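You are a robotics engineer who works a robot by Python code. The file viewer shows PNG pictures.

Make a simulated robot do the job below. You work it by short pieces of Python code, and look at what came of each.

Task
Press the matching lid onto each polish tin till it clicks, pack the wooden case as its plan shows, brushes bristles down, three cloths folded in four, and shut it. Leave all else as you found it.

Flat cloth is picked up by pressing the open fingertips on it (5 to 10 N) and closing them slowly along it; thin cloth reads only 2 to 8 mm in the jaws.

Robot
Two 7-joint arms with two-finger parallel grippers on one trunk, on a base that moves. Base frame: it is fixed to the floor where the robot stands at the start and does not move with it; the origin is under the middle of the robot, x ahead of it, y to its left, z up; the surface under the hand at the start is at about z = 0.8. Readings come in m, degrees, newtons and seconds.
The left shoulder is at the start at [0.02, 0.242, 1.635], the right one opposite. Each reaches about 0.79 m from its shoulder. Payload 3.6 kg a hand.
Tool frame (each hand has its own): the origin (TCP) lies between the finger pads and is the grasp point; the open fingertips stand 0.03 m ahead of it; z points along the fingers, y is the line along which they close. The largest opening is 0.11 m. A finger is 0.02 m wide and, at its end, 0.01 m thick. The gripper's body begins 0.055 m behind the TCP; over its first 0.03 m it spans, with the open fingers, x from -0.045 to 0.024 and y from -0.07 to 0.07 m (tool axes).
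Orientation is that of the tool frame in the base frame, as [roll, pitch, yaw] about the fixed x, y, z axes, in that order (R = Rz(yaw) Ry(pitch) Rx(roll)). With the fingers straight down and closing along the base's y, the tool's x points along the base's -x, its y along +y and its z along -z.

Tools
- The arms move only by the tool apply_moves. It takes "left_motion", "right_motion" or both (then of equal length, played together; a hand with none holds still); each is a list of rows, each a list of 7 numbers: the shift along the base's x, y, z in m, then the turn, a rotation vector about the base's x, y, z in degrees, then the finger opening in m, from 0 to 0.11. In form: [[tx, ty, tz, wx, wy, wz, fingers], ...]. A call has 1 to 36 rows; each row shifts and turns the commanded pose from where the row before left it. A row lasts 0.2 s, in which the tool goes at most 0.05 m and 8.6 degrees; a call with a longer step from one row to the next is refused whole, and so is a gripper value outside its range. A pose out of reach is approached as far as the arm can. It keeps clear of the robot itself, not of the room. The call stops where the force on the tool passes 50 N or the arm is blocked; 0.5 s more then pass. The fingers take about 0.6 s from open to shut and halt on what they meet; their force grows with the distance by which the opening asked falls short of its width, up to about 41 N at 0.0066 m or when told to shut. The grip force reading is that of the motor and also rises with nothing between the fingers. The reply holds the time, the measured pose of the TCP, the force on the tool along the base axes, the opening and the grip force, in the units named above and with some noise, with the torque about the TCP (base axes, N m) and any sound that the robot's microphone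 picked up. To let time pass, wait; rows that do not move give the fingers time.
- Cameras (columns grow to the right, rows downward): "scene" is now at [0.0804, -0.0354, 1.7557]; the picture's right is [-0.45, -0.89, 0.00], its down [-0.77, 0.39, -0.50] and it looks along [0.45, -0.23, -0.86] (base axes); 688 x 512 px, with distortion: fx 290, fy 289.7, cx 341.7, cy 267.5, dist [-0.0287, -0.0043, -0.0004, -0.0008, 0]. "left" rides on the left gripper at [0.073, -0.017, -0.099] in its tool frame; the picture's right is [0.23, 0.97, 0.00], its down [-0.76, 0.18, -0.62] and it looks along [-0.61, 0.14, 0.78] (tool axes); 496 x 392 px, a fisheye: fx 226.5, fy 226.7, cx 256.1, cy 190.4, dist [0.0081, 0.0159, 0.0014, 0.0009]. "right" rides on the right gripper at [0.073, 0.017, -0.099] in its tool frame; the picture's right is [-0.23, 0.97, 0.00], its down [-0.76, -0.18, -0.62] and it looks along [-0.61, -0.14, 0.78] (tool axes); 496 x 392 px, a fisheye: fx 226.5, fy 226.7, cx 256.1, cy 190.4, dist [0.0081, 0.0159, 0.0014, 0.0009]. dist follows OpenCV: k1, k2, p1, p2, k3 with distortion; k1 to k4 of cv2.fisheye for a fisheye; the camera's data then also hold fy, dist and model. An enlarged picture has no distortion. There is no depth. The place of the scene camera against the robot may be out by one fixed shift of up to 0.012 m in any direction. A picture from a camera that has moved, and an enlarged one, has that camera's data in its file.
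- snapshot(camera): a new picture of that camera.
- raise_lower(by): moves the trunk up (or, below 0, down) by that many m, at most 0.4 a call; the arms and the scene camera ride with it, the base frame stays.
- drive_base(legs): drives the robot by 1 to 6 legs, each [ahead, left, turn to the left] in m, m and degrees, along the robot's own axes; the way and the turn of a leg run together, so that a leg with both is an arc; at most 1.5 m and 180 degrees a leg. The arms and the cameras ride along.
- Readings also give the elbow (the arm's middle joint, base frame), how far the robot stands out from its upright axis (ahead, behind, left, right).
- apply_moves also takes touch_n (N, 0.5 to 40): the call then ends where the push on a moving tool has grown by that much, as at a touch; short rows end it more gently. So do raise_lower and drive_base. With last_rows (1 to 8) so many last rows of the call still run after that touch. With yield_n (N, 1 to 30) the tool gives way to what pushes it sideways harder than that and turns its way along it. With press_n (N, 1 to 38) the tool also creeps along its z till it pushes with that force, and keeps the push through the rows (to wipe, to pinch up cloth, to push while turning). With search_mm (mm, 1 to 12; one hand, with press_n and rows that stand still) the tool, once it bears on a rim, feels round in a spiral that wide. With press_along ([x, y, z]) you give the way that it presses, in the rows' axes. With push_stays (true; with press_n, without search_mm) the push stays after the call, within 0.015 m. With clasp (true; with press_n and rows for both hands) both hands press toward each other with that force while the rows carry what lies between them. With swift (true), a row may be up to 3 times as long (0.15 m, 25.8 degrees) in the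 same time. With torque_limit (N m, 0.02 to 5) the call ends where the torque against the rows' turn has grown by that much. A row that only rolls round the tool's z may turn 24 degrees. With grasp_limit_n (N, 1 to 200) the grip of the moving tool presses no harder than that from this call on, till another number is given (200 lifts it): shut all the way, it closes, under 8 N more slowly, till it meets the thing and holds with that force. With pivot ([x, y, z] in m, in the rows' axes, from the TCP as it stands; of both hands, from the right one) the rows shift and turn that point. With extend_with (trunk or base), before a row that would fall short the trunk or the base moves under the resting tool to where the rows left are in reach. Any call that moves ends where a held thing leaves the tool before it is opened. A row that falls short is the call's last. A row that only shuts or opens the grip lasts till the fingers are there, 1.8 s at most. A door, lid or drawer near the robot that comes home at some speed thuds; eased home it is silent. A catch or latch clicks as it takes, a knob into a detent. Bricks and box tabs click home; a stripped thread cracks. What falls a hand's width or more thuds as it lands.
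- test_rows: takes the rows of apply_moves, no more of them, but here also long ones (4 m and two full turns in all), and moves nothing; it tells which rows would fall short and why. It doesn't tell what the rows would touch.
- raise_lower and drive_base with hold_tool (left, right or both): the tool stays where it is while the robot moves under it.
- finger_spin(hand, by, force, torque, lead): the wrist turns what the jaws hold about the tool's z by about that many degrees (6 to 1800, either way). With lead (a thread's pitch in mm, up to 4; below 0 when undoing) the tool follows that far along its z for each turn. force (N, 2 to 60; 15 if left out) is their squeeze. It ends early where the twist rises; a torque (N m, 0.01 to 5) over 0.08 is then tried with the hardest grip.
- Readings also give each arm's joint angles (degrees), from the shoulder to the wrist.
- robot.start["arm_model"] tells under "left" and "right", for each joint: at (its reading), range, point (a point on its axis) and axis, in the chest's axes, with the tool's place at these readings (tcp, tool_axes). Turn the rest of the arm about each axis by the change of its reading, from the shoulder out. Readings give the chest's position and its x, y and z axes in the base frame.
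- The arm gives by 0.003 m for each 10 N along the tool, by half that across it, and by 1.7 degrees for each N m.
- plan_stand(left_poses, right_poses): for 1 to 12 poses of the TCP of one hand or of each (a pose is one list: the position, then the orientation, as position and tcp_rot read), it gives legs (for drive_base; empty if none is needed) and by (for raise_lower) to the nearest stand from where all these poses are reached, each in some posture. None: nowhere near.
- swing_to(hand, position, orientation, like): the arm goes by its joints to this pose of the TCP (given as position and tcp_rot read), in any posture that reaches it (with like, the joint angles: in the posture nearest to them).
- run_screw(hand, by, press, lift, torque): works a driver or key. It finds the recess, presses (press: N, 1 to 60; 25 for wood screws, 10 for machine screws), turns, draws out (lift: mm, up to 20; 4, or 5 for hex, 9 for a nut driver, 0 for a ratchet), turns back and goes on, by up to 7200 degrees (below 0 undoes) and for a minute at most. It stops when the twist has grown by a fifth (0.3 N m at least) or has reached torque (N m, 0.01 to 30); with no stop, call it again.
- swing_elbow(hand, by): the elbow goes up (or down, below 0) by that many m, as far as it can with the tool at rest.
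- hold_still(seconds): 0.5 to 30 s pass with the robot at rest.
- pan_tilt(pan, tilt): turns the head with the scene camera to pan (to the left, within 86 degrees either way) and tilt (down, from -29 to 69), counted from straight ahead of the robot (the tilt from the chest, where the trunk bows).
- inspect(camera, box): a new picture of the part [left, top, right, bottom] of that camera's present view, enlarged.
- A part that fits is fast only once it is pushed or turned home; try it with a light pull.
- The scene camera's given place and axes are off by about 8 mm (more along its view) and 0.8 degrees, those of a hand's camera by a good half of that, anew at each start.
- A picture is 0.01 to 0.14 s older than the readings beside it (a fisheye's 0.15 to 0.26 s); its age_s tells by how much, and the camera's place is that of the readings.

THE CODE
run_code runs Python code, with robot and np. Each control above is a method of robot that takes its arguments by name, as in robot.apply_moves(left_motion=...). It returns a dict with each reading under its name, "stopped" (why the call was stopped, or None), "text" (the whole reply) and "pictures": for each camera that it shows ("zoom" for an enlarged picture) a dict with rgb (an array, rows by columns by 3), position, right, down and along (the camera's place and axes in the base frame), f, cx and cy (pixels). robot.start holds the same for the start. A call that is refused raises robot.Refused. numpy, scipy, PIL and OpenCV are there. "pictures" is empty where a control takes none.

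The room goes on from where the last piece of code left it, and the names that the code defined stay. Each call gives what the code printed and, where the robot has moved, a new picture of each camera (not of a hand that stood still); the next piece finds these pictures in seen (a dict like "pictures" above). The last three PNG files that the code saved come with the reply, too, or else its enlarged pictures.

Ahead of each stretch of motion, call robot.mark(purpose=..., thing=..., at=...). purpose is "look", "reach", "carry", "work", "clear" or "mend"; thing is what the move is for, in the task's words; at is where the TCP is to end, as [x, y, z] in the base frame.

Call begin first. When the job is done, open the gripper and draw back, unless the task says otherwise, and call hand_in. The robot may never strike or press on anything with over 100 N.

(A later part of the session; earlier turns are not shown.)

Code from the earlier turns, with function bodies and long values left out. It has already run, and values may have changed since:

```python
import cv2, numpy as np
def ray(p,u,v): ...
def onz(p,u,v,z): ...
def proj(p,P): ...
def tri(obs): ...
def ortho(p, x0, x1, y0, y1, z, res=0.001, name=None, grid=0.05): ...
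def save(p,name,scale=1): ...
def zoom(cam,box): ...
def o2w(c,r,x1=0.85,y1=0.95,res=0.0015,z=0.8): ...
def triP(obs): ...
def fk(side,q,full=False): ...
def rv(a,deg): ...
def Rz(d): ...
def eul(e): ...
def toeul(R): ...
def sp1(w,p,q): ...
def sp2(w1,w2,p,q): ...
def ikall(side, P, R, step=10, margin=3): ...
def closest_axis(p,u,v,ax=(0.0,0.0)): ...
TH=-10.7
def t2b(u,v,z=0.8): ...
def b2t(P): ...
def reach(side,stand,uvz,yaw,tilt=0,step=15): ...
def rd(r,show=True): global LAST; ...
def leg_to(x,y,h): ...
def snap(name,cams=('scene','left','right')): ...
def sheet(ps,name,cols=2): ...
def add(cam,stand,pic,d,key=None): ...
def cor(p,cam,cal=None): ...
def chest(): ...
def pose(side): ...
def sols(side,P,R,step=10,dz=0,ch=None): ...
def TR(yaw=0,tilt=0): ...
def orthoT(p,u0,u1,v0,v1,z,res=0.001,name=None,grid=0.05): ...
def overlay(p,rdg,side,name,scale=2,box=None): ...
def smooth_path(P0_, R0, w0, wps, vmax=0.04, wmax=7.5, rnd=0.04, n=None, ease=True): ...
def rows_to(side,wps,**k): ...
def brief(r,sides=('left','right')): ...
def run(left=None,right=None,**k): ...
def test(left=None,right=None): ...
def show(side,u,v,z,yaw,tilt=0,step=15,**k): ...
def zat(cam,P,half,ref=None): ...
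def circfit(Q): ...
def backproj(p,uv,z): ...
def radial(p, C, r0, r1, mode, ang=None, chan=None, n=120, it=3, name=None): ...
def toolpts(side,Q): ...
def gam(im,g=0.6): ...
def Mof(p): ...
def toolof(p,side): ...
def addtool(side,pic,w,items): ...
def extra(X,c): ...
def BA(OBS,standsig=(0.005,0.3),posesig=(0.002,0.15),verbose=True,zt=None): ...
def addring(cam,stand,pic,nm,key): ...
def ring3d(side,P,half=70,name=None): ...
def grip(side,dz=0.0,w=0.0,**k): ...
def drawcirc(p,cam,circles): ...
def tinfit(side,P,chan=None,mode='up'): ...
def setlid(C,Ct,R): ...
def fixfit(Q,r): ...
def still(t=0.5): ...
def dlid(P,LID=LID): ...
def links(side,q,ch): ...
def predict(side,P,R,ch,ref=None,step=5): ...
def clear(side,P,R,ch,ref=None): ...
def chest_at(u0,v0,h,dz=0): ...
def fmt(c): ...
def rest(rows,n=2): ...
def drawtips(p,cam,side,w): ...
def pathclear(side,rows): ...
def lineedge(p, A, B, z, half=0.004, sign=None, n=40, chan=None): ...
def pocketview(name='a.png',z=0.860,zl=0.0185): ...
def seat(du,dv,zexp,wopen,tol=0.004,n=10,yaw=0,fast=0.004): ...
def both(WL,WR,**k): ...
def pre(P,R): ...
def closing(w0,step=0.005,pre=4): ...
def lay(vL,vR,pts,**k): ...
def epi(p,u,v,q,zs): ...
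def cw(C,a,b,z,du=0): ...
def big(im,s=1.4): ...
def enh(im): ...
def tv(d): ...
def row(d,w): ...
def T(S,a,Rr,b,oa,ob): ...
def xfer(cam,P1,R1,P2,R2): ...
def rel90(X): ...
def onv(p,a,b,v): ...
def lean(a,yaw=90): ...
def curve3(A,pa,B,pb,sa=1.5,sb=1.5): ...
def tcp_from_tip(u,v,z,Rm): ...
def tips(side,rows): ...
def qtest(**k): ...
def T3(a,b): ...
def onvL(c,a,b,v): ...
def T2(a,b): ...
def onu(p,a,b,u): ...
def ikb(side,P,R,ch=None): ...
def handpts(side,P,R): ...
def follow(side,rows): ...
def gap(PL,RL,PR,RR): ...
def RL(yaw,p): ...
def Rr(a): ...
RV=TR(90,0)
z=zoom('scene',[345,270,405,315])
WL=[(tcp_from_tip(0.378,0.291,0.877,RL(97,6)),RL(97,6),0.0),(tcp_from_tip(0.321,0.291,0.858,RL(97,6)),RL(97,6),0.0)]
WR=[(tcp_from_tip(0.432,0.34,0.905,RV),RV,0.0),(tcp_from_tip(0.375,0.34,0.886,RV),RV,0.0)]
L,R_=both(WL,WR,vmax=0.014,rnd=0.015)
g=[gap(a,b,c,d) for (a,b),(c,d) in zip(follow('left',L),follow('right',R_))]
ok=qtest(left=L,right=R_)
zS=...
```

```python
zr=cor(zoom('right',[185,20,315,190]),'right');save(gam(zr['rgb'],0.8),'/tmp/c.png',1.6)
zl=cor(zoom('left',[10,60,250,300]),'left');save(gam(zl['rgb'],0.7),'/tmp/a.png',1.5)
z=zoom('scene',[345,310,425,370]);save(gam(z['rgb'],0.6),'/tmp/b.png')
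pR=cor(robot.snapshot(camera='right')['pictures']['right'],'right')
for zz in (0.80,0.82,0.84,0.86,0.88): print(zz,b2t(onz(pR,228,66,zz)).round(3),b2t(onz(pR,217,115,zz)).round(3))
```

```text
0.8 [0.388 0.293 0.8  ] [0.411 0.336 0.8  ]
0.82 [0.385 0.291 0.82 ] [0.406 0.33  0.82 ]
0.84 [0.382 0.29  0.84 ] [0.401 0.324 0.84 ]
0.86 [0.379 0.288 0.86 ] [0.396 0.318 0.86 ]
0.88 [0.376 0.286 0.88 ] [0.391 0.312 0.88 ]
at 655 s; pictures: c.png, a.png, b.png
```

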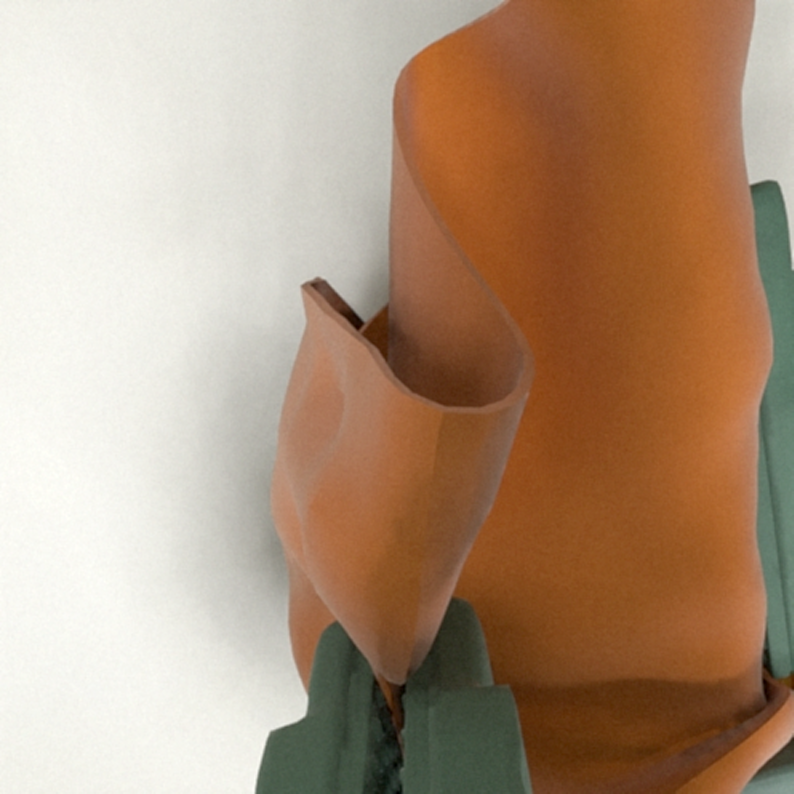

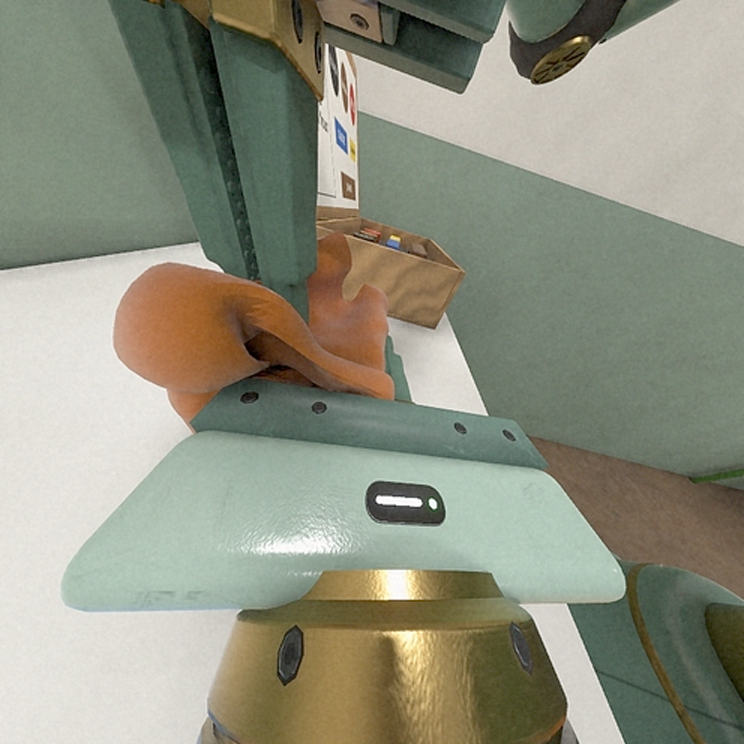

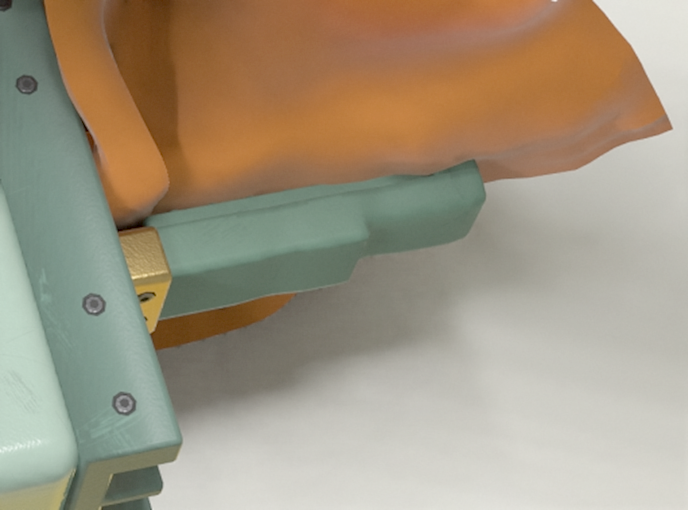

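```python
def tip_from_root(root,R): return np.array(root)+0.075*(Rz(-TH)@R[:,2])
R2=RL(115,6)
robot.mark(purpose='mend',thing='orange cloth',at=list(map(float,tcp_from_tip(0.465,0.34,0.945,RV))))
t1=tip_from_root((0.343,0.373,0.91),RL(108,6));t2=tip_from_root((0.408,0.378,0.925),R2)
WL=[(tcp_from_tip(*t1,RL(108,6)),RL(108,6),0.0),(tcp_from_tip(*t2,R2),R2,0.0)]
WR=[(tcp_from_tip(0.402,0.34,0.93,RV),RV,0.0),(tcp_from_tip(0.465,0.34,0.945,RV),RV,0.0)]
L,R_=both(WL,WR,vmax=0.016,rnd=0.015)
for (a,b),(c,d) in zip(follow('left',L),follow('right',R_)):
    print(np.round((a-0.045*b[:,2]-c-0.03*d[:,2])@Rz(TH),3),gap(a,b,c,d))
ok=qtest(left=L,right=R_);print(len(L),ok)
```

```text
[-0.064  0.025 -0.021] (np.float64(0.021), np.float64(0.022))
[-0.063  0.028 -0.021] (np.float64(0.024), np.float64(0.034))
[-0.062  0.03  -0.021] (np.float64(0.028), np.float64(0.045))
[-0.061  0.032 -0.021] (np.float64(0.031), np.float64(0.056))
[-0.06   0.034 -0.02 ] (np.float64(0.033), np.float64(0.063))
[-0.06   0.035 -0.02 ] (np.float64(0.032), np.float64(0.066))
[-0.059  0.036 -0.02 ] (np.float64(0.031), np.float64(0.069))
[-0.058  0.037 -0.02 ] (np.float64(0.029), np.float64(0.073))
[-0.057  0.038 -0.02 ] (np.float64(0.027), np.float64(0.075))
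[-0.057  0.038 -0.02 ] (np.float64(0.027), np.float64(0.076))
10 (True, 'TEST: every row is in reach\n')
at 655 s; pictures: scene
```

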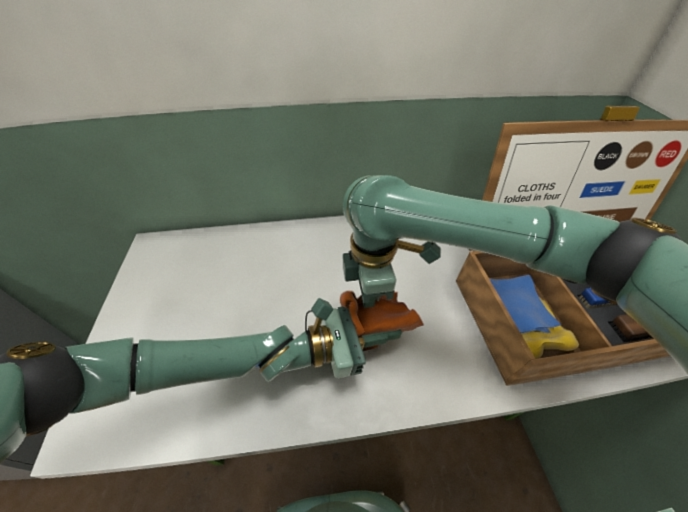

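```python
r=run(left=rest(L,1),right=rest(R_,1))
zS=cor(zat('scene',t2b(0.44,0.33,0.89),65),'scene');save(zS,'/tmp/b.png')
zr=cor(zoom('right',[140,0,380,240]),'right');save(zr,'/tmp/c.png',1.5)
```

```text
left uvz [0.4263 0.3368 0.9204] rpy [  2.3 -83.5 112.7] F [ 1.2 -0.2  0.5] T [ 0.08  0.08 -0.15] w 0.003 grip 41.1 
    q [52.1, 14.3, -80.4, 78.9, -134.0, -4.6, 4.3] elbow [0.206 0.751 1.013]
right uvz [0.4647 0.34   0.975 ] rpy [ 0.3  0.1 90.1] F [-1.1  0.5  0.1] T [ 0.05 -0.02  0.04] w 0.0033 grip 41.5 
    q [78.8, 22.6, -73.3, 79.4, 111.8, -118.2, 3.3] elbow [0.271 0.125 1.143]
t 657.4 stopped: None ["left joints allow a turn about the tool's z of: [200.0, -190.0]", "right joints allow a turn about the tool's z of: [180.0, -190.0]"]
at 658 s; pictures: scene, right, left, b.png, c.png
```

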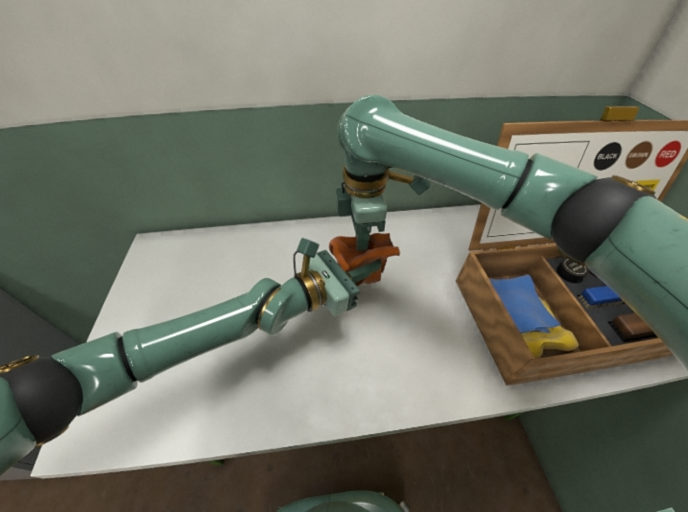

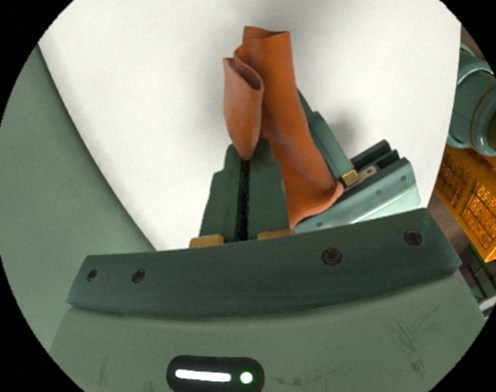

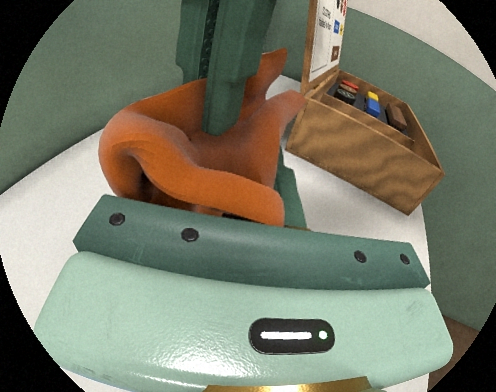

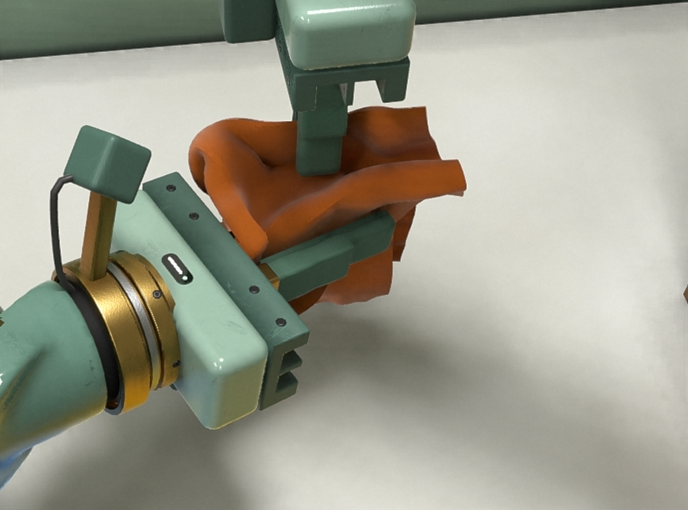

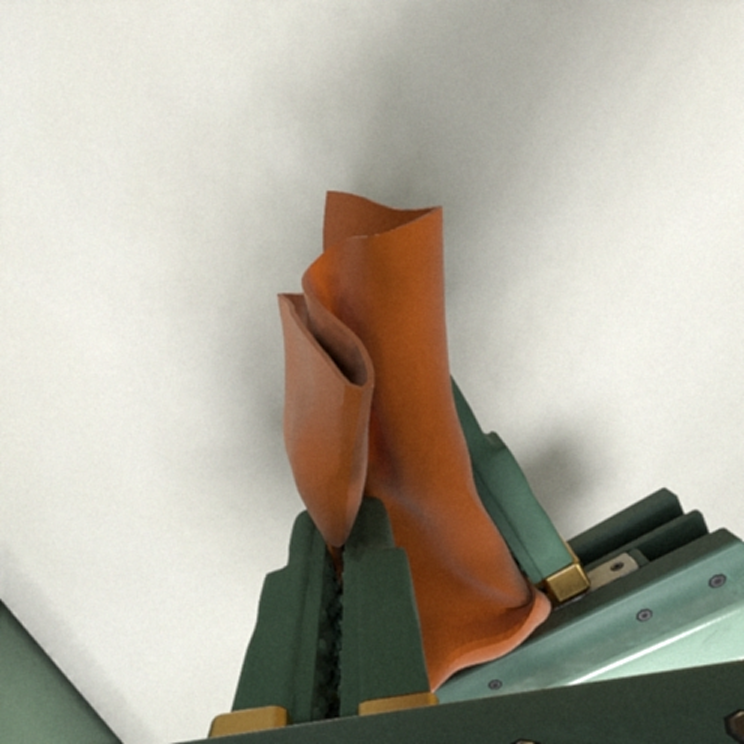

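```python
for u in (0.44,0.45,0.46,0.47): print(u,onu(zS,402,262,u),onu(zS,388,293,u),onu(zS,345,303,u))
X,res=tri([(zS,402,262),(zr,279/1.5,294/1.5)]);print(b2t(X).round(3),res)
z=zoom('scene',[345,245,410,300]);save(gam(z['rgb'],0.7),'/tmp/a.png')
```

```text
0.44 [0.44  0.297 0.88 ] [0.44  0.302 0.855] [0.44  0.325 0.85 ]
0.45 [0.45  0.294 0.868] [0.45  0.299 0.841] [0.45  0.322 0.836]
0.46 [0.46  0.29  0.855] [0.46  0.295 0.828] [0.46  0.319 0.823]
0.47 [0.47  0.286 0.842] [0.47  0.291 0.815] [0.47  0.317 0.81 ]
[0.482 0.285 0.829] [0.0029 0.0029]
at 658 s; pictures: a.png
```

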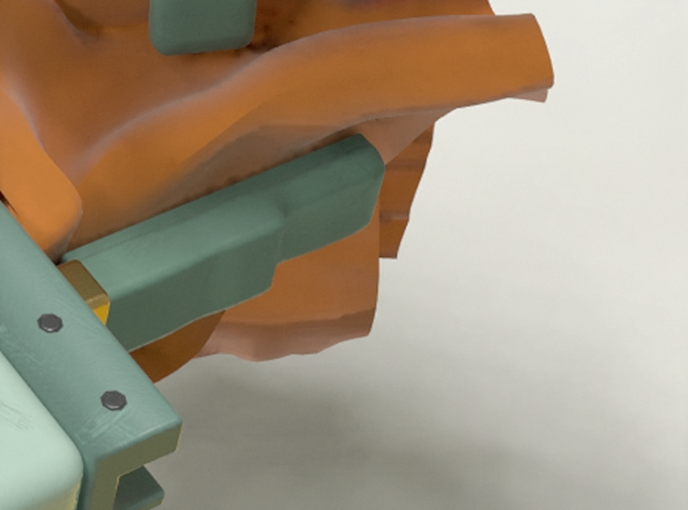

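```python
robot.mark(purpose='mend',thing='orange cloth',at=list(map(float,tcp_from_tip(0.355,0.34,0.884,RV))))
Fs=[(0.425,0.34,0.913),(0.39,0.34,0.893),(0.355,0.34,0.884)]
WR=[(tcp_from_tip(*F,RV),RV,0.0) for F in Fs]
WL=[(tcp_from_tip(*tip_from_root(np.array(F)+np.array([-0.057,0.038,-0.02]),R2),R2),R2,0.0) for F in Fs]
L,R_=both(WL,WR,vmax=0.014,rnd=0.015)
g=[gap(a,b,c,d) for (a,b),(c,d) in zip(follow('left',L),follow('right',R_))];print(g[-1])
ok=qtest(left=L,right=R_);print(len(L),ok)
if ok[0] and min(x[0] for x in g)>0.014:
    r=run(left=L,right=R_)
    zS=cor(zat('scene',t2b(0.37,0.32,0.84),70),'scene');save(zS,'/tmp/b.png')
```

```text
(np.float64(0.027), np.float64(0.015))
11 (True, 'TEST: every row is in reach\n')
left uvz [0.3164 0.3376 0.8595] rpy [ -0.7 -83.9 116.1] F [ 1.2 -0.5  0.1] T [ 0.05  0.03 -0.13] w 0.003 grip 40.9 
    q [27.8, 15.4, -69.8, 88.6, -142.0, -1.5, -11.7] elbow [0.103 0.758 0.943]
right uvz [0.3555 0.3397 0.9143] rpy [-0.3 -0.1 90.2] F [-0.5  0.7  0.4] T [0.04 0.07 0.04] w 0.0033 grip 40.4 
    q [69.8, 32.2, -79.2, 105.4, 104.5, -112.6, 17.5] elbow [0.235 0.077 1.106]
t 661.0 stopped: None ["left joints allow a turn about the tool's z of: [180.0, -220.0]", "right joints allow a turn about the tool's z of: [160.0, -200.0]"]
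at 661 s; pictures: scene, right, left, b.png
```

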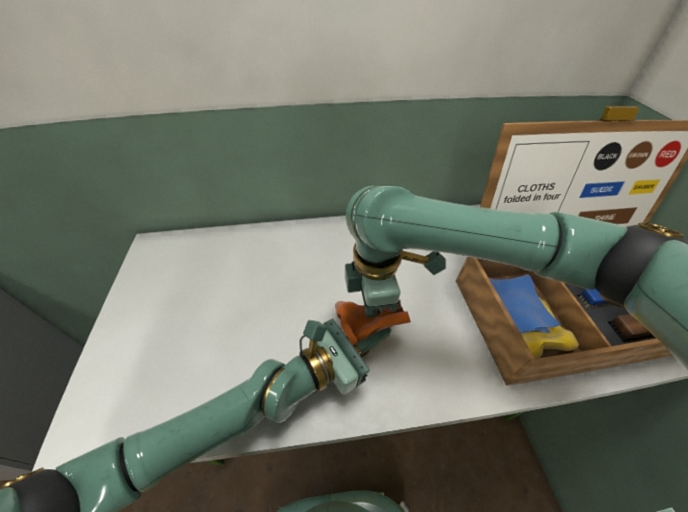

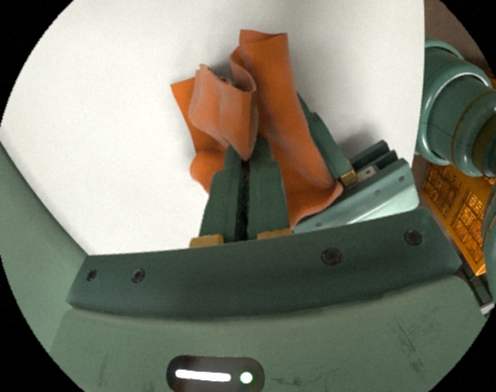

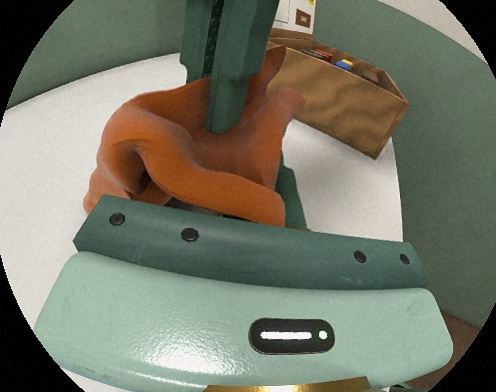

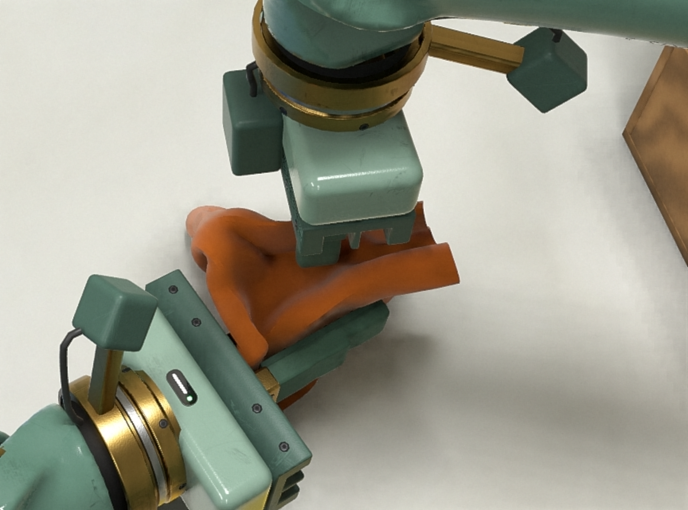

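```python
zr=cor(zoom('right',[140,15,330,205]),'right');save(zr,'/tmp/c.png',1.6)
```

```text
at 661 s; pictures: c.png
```

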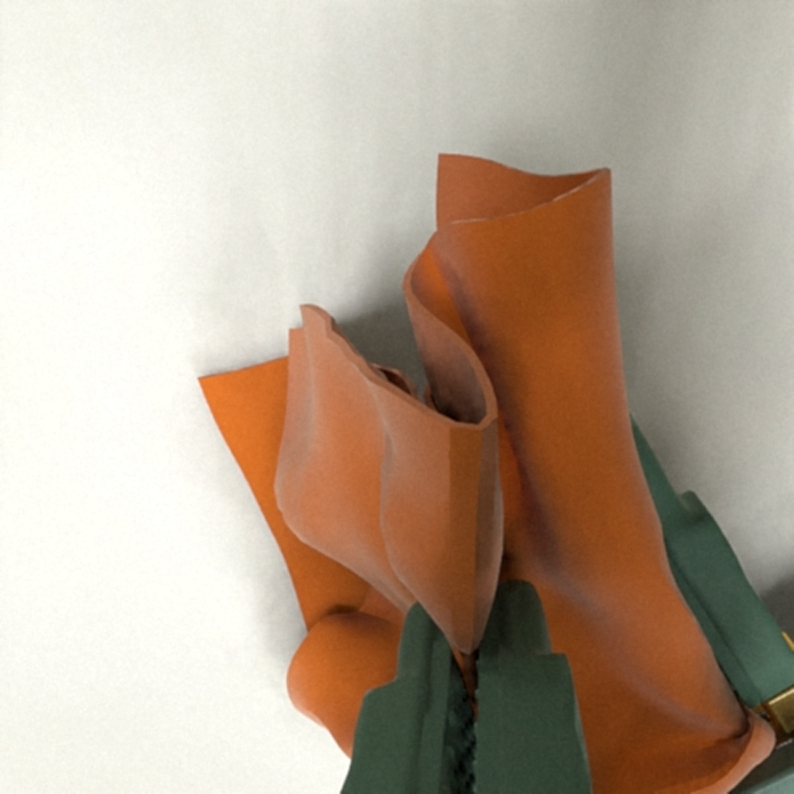

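```python
robot.mark(purpose='mend',thing='orange cloth',at=list(map(float,tcp_from_tip(0.31,0.34,0.835,RV))))
Ra=RL(100,6);ta=tip_from_root((0.29,0.372,0.864),Ra);print(ta)
WL=[(tcp_from_tip(*ta,Ra),Ra,0.0)];WR=[(tcp_from_tip(0.347,0.34,0.883,RV),RV,0.0)]
L1,R1=both(WL,WR,vmax=0.012,wmax=6)
print(qtest(left=L1,right=R1))
# second part, planned from the end of the first
PLa,RLa=follow('left',L1)[-1];PRa,RRa=follow('right',R1)[-1]
WL2=[(tcp_from_tip(0.285,0.296,0.855,Ra),Ra,0.016),(tcp_from_tip(0.245,0.287,0.85,RL(97,9)),RL(97,9),0.016),(tcp_from_tip(0.21,0.28,0.846,RL(95,11)),RL(95,11),0.016),(tcp_from_tip(0.165,0.283,0.846,RL(92,11)),RL(92,11),0.016)]
WR2=[(tcp_from_tip(0.342,0.34,0.88,RV),RV,0.0),(tcp_from_tip(0.328,0.34,0.864,RV),RV,0.0),(tcp_from_tip(0.317,0.34,0.848,RV),RV,0.0),(tcp_from_tip(0.308,0.34,0.832,RV),RV,0.0)]
L2=smooth_path(PLa,RLa,0.0,WL2,vmax=0.012,rnd=0.01);R2_=smooth_path(PRa,RRa,0.0,WR2,vmax=0.012,rnd=0.01,n=len(L2))
L2[0][6]=0.016
for k_ in range(len(L2)): L2[k_][6]=0.016
L=L1+[[0,0,0,0,0,0,0.016]]+L2;R_=R1+[[0,0,0,0,0,0,0.0]]+R2_
for (a,b),(c,d) in zip(follow('left',L),follow('right',R_)):
    print(np.round((a+0.03*b[:,2]-c-0.03*d[:,2])@Rz(TH),3),round(c[2]-0.03,3),gap(a,b,c,d))
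ok=qtest(left=L,right=R_);print(len(L),ok)
```

```text
[0.303  0.2985 0.8562]
(True, 'TEST: every row is in reach\n')
[-0.029 -0.031 -0.028] 0.884 (np.float64(0.029), np.float64(0.016))
[-0.035 -0.036 -0.027] 0.884 (np.float64(0.031), np.float64(0.015))
[-0.042 -0.04  -0.027] 0.883 (np.float64(0.025), np.float64(0.015))
[-0.044 -0.041 -0.027] 0.883 (np.float64(0.023), np.float64(0.015))
[-0.044 -0.041 -0.027] 0.883 (np.float64(0.023), np.float64(0.015))
[-0.047 -0.042 -0.026] 0.882 (np.float64(0.024), np.float64(0.015))
[-0.055 -0.044 -0.023] 0.878 (np.float64(0.027), np.float64(0.014))
[-0.063 -0.047 -0.02 ] 0.874 (np.float64(0.028), np.float64(0.014))
[-0.071 -0.049 -0.018] 0.87 (np.float64(0.028), np.float64(0.014))
[-0.079 -0.052 -0.015] 0.865 (np.float64(0.024), np.float64(0.014))
[-0.088 -0.054 -0.012] 0.861 (np.float64(0.022), np.float64(0.014))
[-0.096 -0.057 -0.009] 0.857 (np.float64(0.02), np.float64(0.013))
[-0.105 -0.059 -0.005] 0.852 (np.float64(0.021), np.float64(0.013))
[-0.114 -0.059 -0.001] 0.847 (np.float64(0.023), np.float64(0.013))
[-0.123 -0.059  0.004] 0.842 (np.float64(0.027), np.float64(0.013))
[-0.132 -0.058  0.008] 0.838 (np.float64(0.032), np.float64(0.013))
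[-0.14  -0.057  0.012] 0.834 (np.float64(0.033), np.float64(0.013))
[-0.143 -0.057  0.014] 0.832 (np.float64(0.032), np.float64(0.013))
18 (True, 'TEST: every row is in reach\n')
at 661 s; pictures: scene
```

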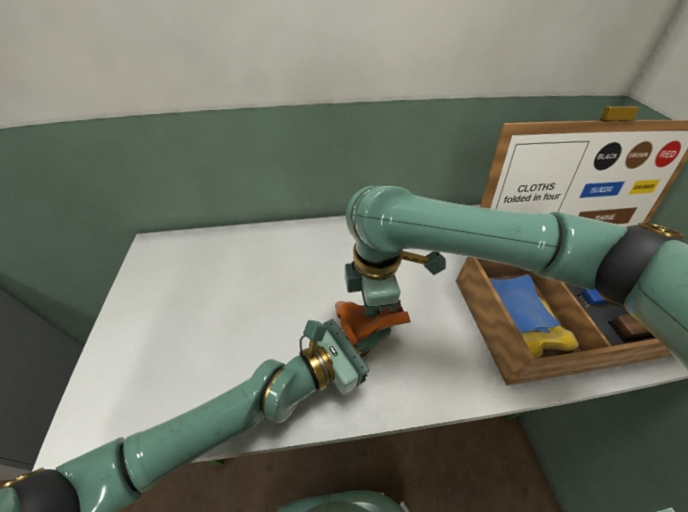

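```python
r=run(left=L[:11],right=R_[:11])
zS=cor(zat('scene',t2b(0.31,0.32,0.83),70),'scene');save(zS,'/tmp/b.png')
```

```text
left uvz [0.2352 0.3151 0.8548] rpy [ -1.  -80.8  97.7] F [0.8 0.5 0.4] T [ 0.06  0.02 -0.07] w 0.0158 grip 0.2 
    q [43.8, 17.9, -94.2, 92.4, -136.6, -6.5, -2.5] elbow [0.166 0.77  0.982]
right uvz [0.3256 0.3399 0.8909] rpy [ 0.2  0.2 89.8] F [-0.1  0.1  0.3] T [-0.01  0.03  0.04] w 0.0033 grip 41.2 
    q [66.0, 33.9, -81.0, 110.5, 99.0, -110.2, 20.4] elbow [0.222 0.068 1.091]
t 663.9 stopped: None ["left joints allow a turn about the tool's z of: [190.0, -200.0]", "right joints allow a turn about the tool's z of: [150.0, -190.0]"]
at 664 s; pictures: scene, right, left, b.png
```

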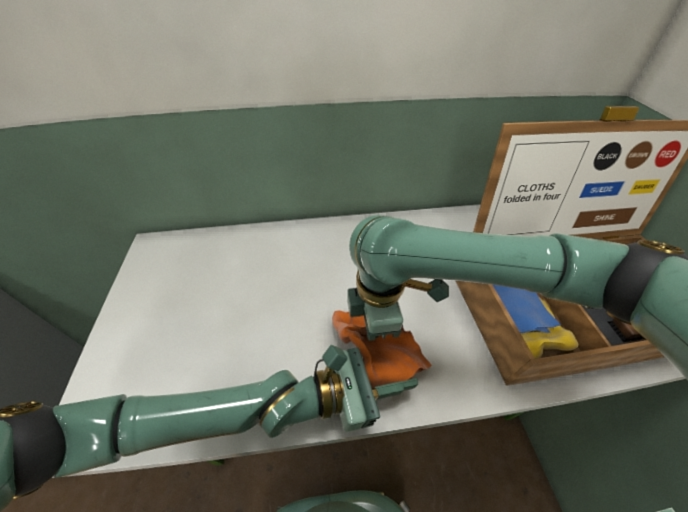

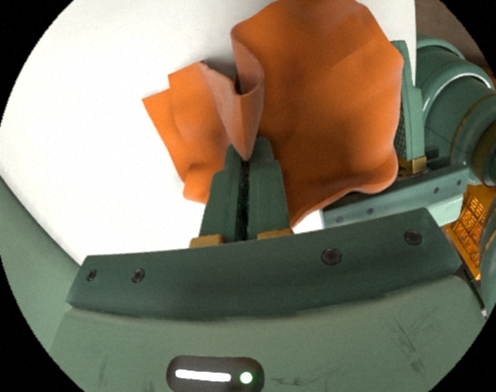

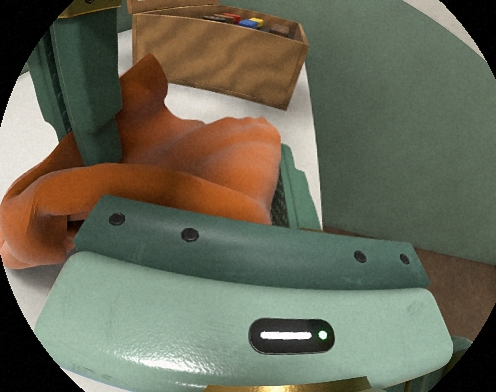

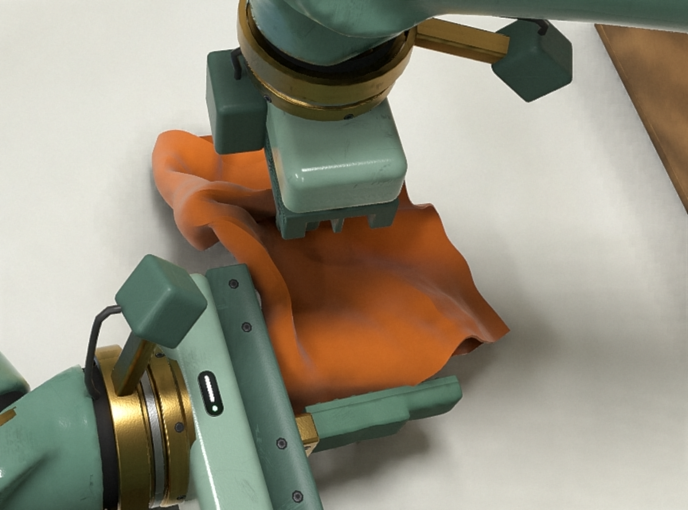

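```python
r=run(left=L[11:],right=R_[11:])
zS=cor(zat('scene',t2b(0.29,0.32,0.81),75),'scene');save(zS,'/tmp/b.png')
```

```text
left uvz [0.1649 0.313  0.8521] rpy [  0.  -79.4  92. ] F [0.4 0.6 0.8] T [ 0.1   0.01 -0.03] w 0.0158 grip 0.1 
    q [36.5, 19.5, -93.1, 100.1, -140.8, 1.2, -10.5] elbow [0.133 0.778 0.961]
right uvz [0.3074 0.3405 0.8615] rpy [ 0.2  0.1 89.8] F [ 0.1 -0.2  0.2] T [0.03 0.02 0.05] w 0.0033 grip 41.6 
    q [61.2, 34.1, -81.3, 111.6, 93.4, -108.7, 20.6] elbow [0.21  0.068 1.069]
t 665.9 stopped: None ["left joints allow a turn about the tool's z of: [180.0, -270.0]", "right joints allow a turn about the tool's z of: [150.0, -190.0]"]
at 666 s; pictures: scene, right, left, b.png
```

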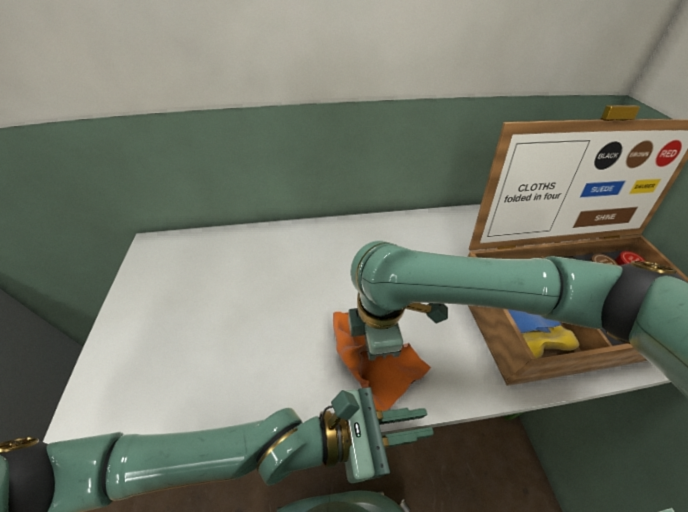

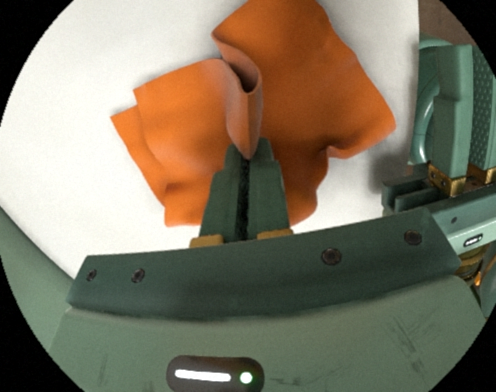

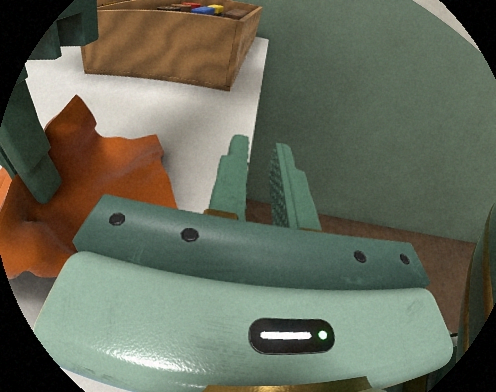

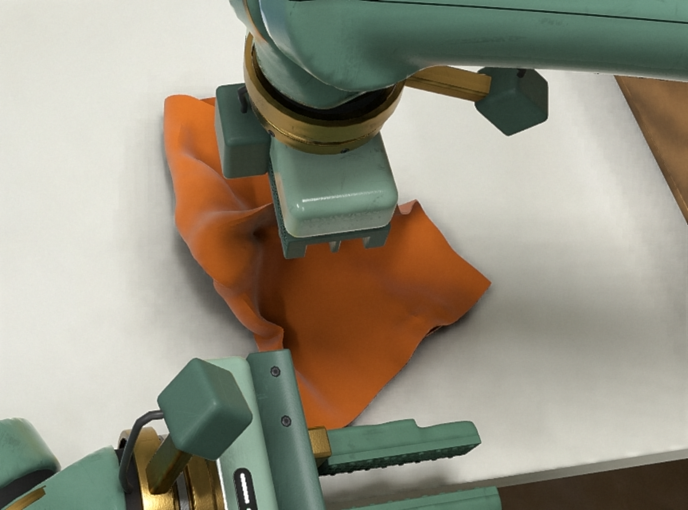

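```python
Rp=RL(100,25)
robot.mark(purpose='clear',thing='orange cloth',at=list(map(float,tcp_from_tip(0.25,0.57,0.96,Rp))))
WL=[(tcp_from_tip(0.168,0.36,0.885,RL(93,14)),RL(93,14),0.016),(tcp_from_tip(0.25,0.57,0.96,Rp),Rp,0.016)]
WR=[(t2b(0.307,0.34,0.855),RV,0.0),(t2b(0.307,0.34,0.839),RV,0.0)]
L,R_=both(WL,WR,vmax=0.035,rnd=0.03)
ok=qtest(left=L,right=R_);print(len(L),ok,min(gap(a,b,c,d)[0] for (a,b),(c,d) in zip(follow('left',L),follow('right',R_))))
if ok[0]:
    r=run(left=L,right=R_)
    pR=cor(robot.snapshot(camera='right')['pictures']['right'],'right')
    a=orthoT(pR,0.15,0.47,0.20,0.46,0.805,0.0005,'/tmp/a.png',0.05)
    zS=cor(zat('scene',t2b(0.30,0.32,0.81),70),'scene');save(zS,'/tmp/b.png')
    zl=cor(zat('left',t2b(0.30,0.35,0.81),70),'left');save(zl,'/tmp/c.png',1.5)
```

```text
11 (True, 'TEST: every row is in reach\n') 0.026
left uvz [0.2445 0.5971 0.9727] rpy [ -0.4 -64.9 100.4] F [0.5 0.5 0.6] T [ 0.04  0.04 -0.07] w 0.0158 grip 0.0 
    q [109.3, 64.7, -146.7, 132.6, -141.3, -13.3, 25.3] elbow [0.131 0.977 1.234]
right uvz [0.3072 0.3402 0.8408] rpy [ 0.2  0.1 89.8] F [0.1 0.  1.4] T [0.02 0.04 0.04] w 0.0033 grip 41.0 
    q [58.6, 33.6, -81.6, 109.2, 89.5, -106.1, 17.9] elbow [0.204 0.07  1.059]
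t 668.5 stopped: None ["left joints allow a turn about the tool's z of: [210.0, -150.0]", "right joints allow a turn about the tool's z of: [150.0, -190.0]"]
at 668 s; pictures: scene, right, left, a.png, b.png, c.png
```

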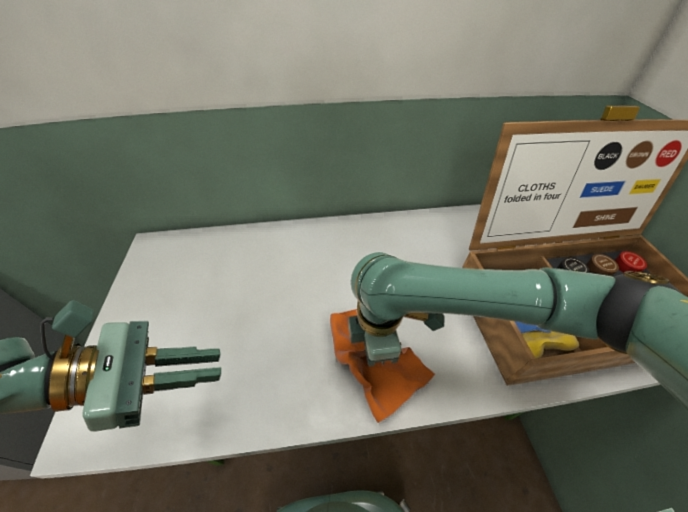

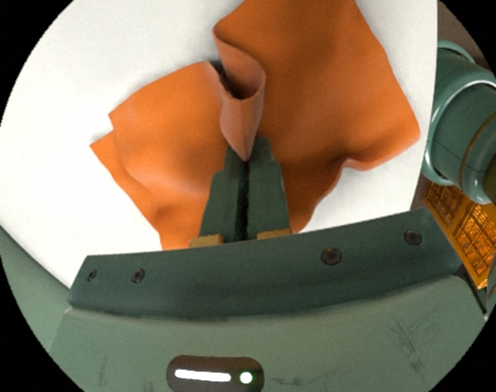

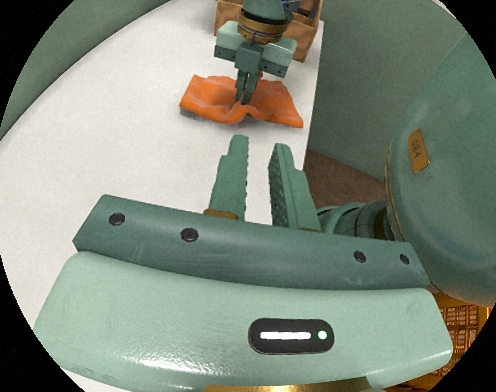

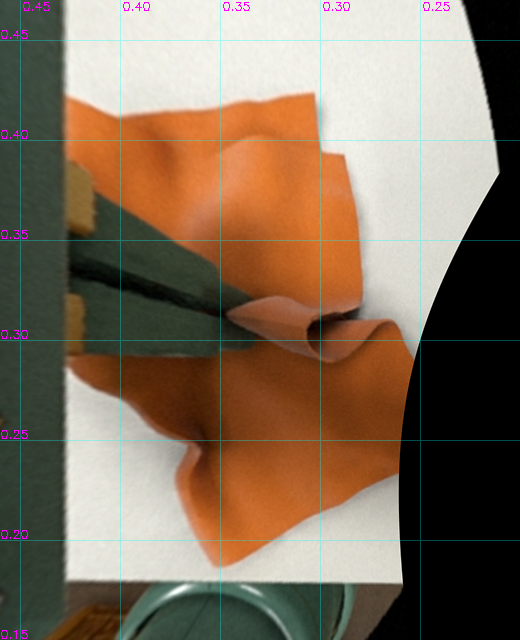

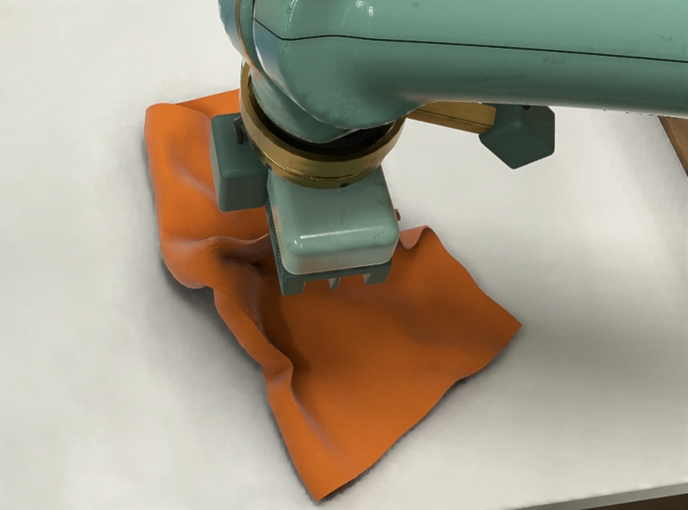

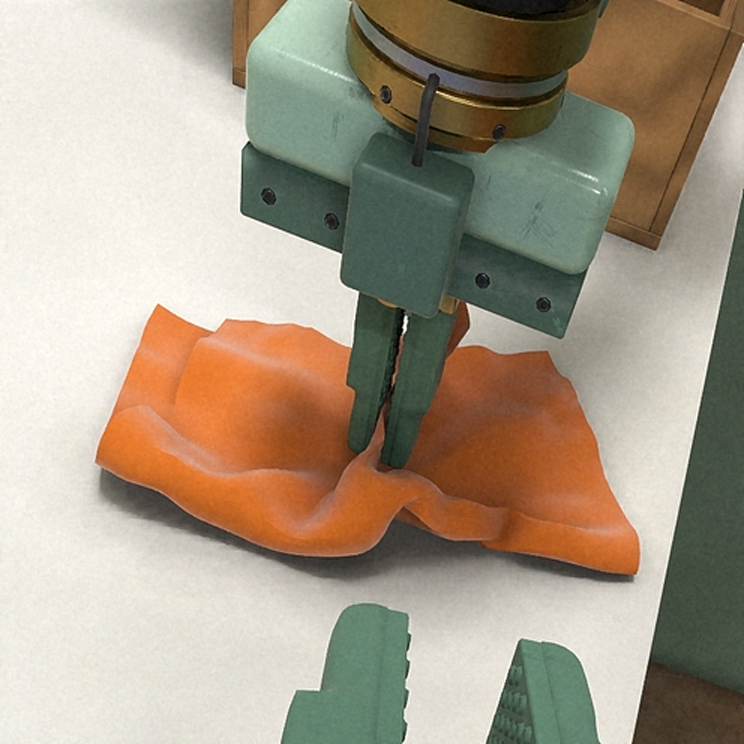

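```python
robot.mark(purpose='mend',thing='orange cloth',at=list(map(float,t2b(0.325,0.34,0.833))))
op=[[0,0,0,0,0,0,0.0]]+[row([0.0018,0,0],w) for w in (0.014,0.022,0.030,0.038,0.046,0.054,0.062,0.070,0.078,0.085)]+[[0,0,0,0,0,0,0.085]]
r=run(right=op,press_n=3)
pR=cor(robot.snapshot(camera='right')['pictures']['right'],'right')
a=orthoT(pR,0.15,0.50,0.20,0.46,0.805,0.0005,'/tmp/a.png',0.05)
zS=cor(zat('scene',t2b(0.32,0.33,0.81),75),'scene');b=orthoT(zS,0.15,0.50,0.20,0.46,0.805,0.0005,'/tmp/b.png',0.05)
zl=cor(zat('left',t2b(0.32,0.35,0.81),80),'left');save(zl,'/tmp/c.png',1.5)
```

```text
right uvz [0.3253 0.3402 0.8343] rpy [-0.1  0.1 90.2] F [-0.4 -0.3  1.4] T [0.01 0.01 0.  ] w 0.0848 grip 0.1 
    q [58.8, 32.1, -80.7, 104.2, 89.7, -104.7, 13.4] elbow [0.207 0.078 1.058]
t 671.1 stopped: None ["right joints allow a turn about the tool's z of: [150.0, -180.0]"]
at 671 s; pictures: scene, right, a.png, b.png, c.png
```

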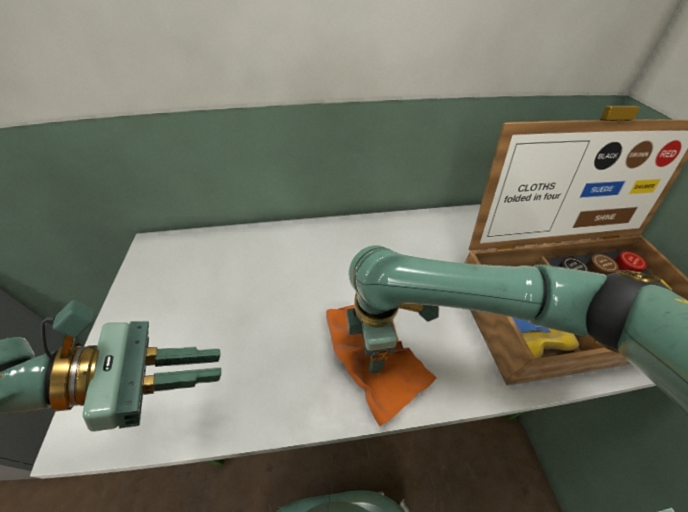

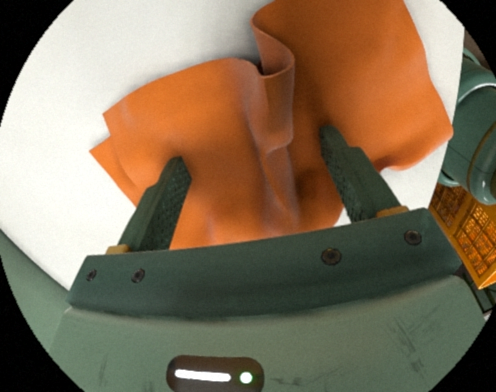

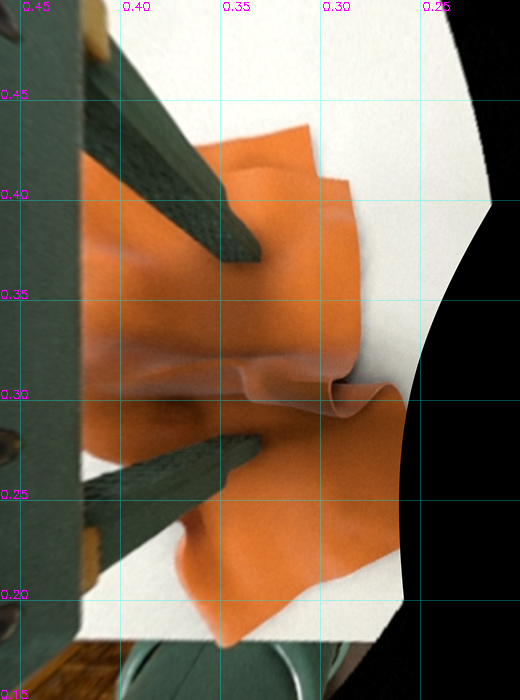

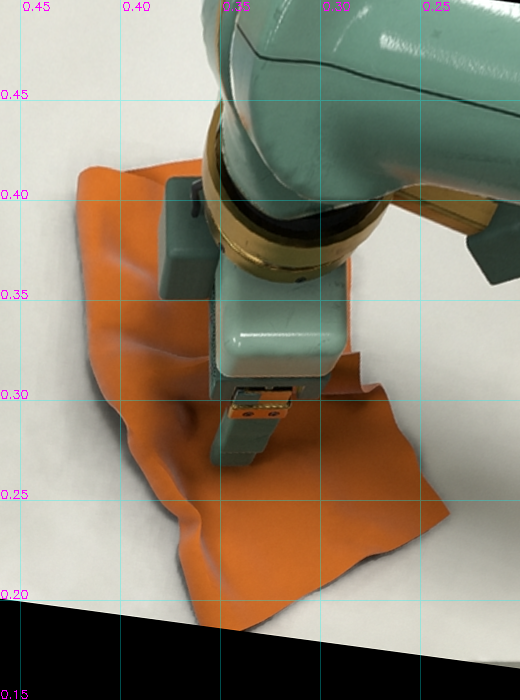

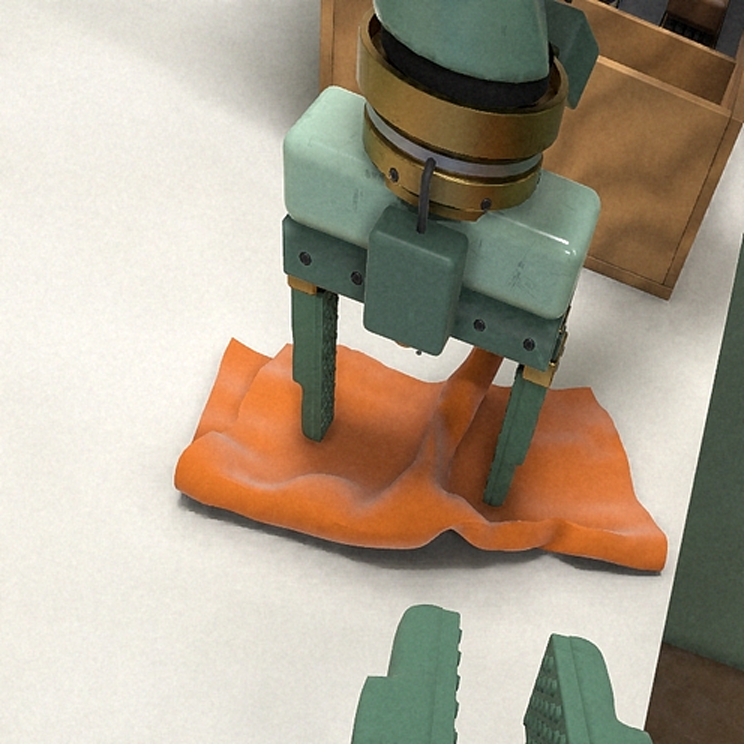

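```python
robot.mark(purpose='mend',thing='orange cloth',at=list(map(float,t2b(0.33,0.325,0.833))))
R_=rows_to('right',[(t2b(0.324,0.338,0.848),RV,0.083),(t2b(0.311,0.326,0.85),RV,0.052),(t2b(0.311,0.326,0.84),RV,0.052)],vmax=0.008,rnd=0.005)
r=run(right=R_)
r=run(right=[[0,0,0,0,0,0,0.052]]*4,press_n=7,push_stays=True)
pR=cor(robot.snapshot(camera='right')['pictures']['right'],'right')
zl=cor(zat('left',t2b(0.32,0.35,0.81),80),'left');save(zl,'/tmp/c.png',1.5)
```

```text
right uvz [0.3113 0.3259 0.8393] rpy [-0.1  0.1 89.8] F [0.1 0.  0.3] T [0.01 0.02 0.  ] w 0.0525 grip 0.1 
    q [58.5, 35.6, -81.0, 108.9, 89.8, -104.9, 15.2] elbow [0.199 0.06  1.062]
t 673.0 stopped: None ["right joints allow a turn about the tool's z of: [150.0, -180.0]"]
right uvz [0.3119 0.326  0.8338] rpy [ 0.1  0.1 89.7] F [1.1 0.5 8. ] T [0.03 0.05 0.  ] w 0.0525 grip 0.1 
    q [57.8, 35.4, -81.0, 108.2, 88.6, -104.1, 14.5] elbow [0.198 0.062 1.059]
t 674.1 stopped: None ["right joints allow a turn about the tool's z of: [150.0, -180.0]"]
at 674 s; pictures: scene, right, c.png
```

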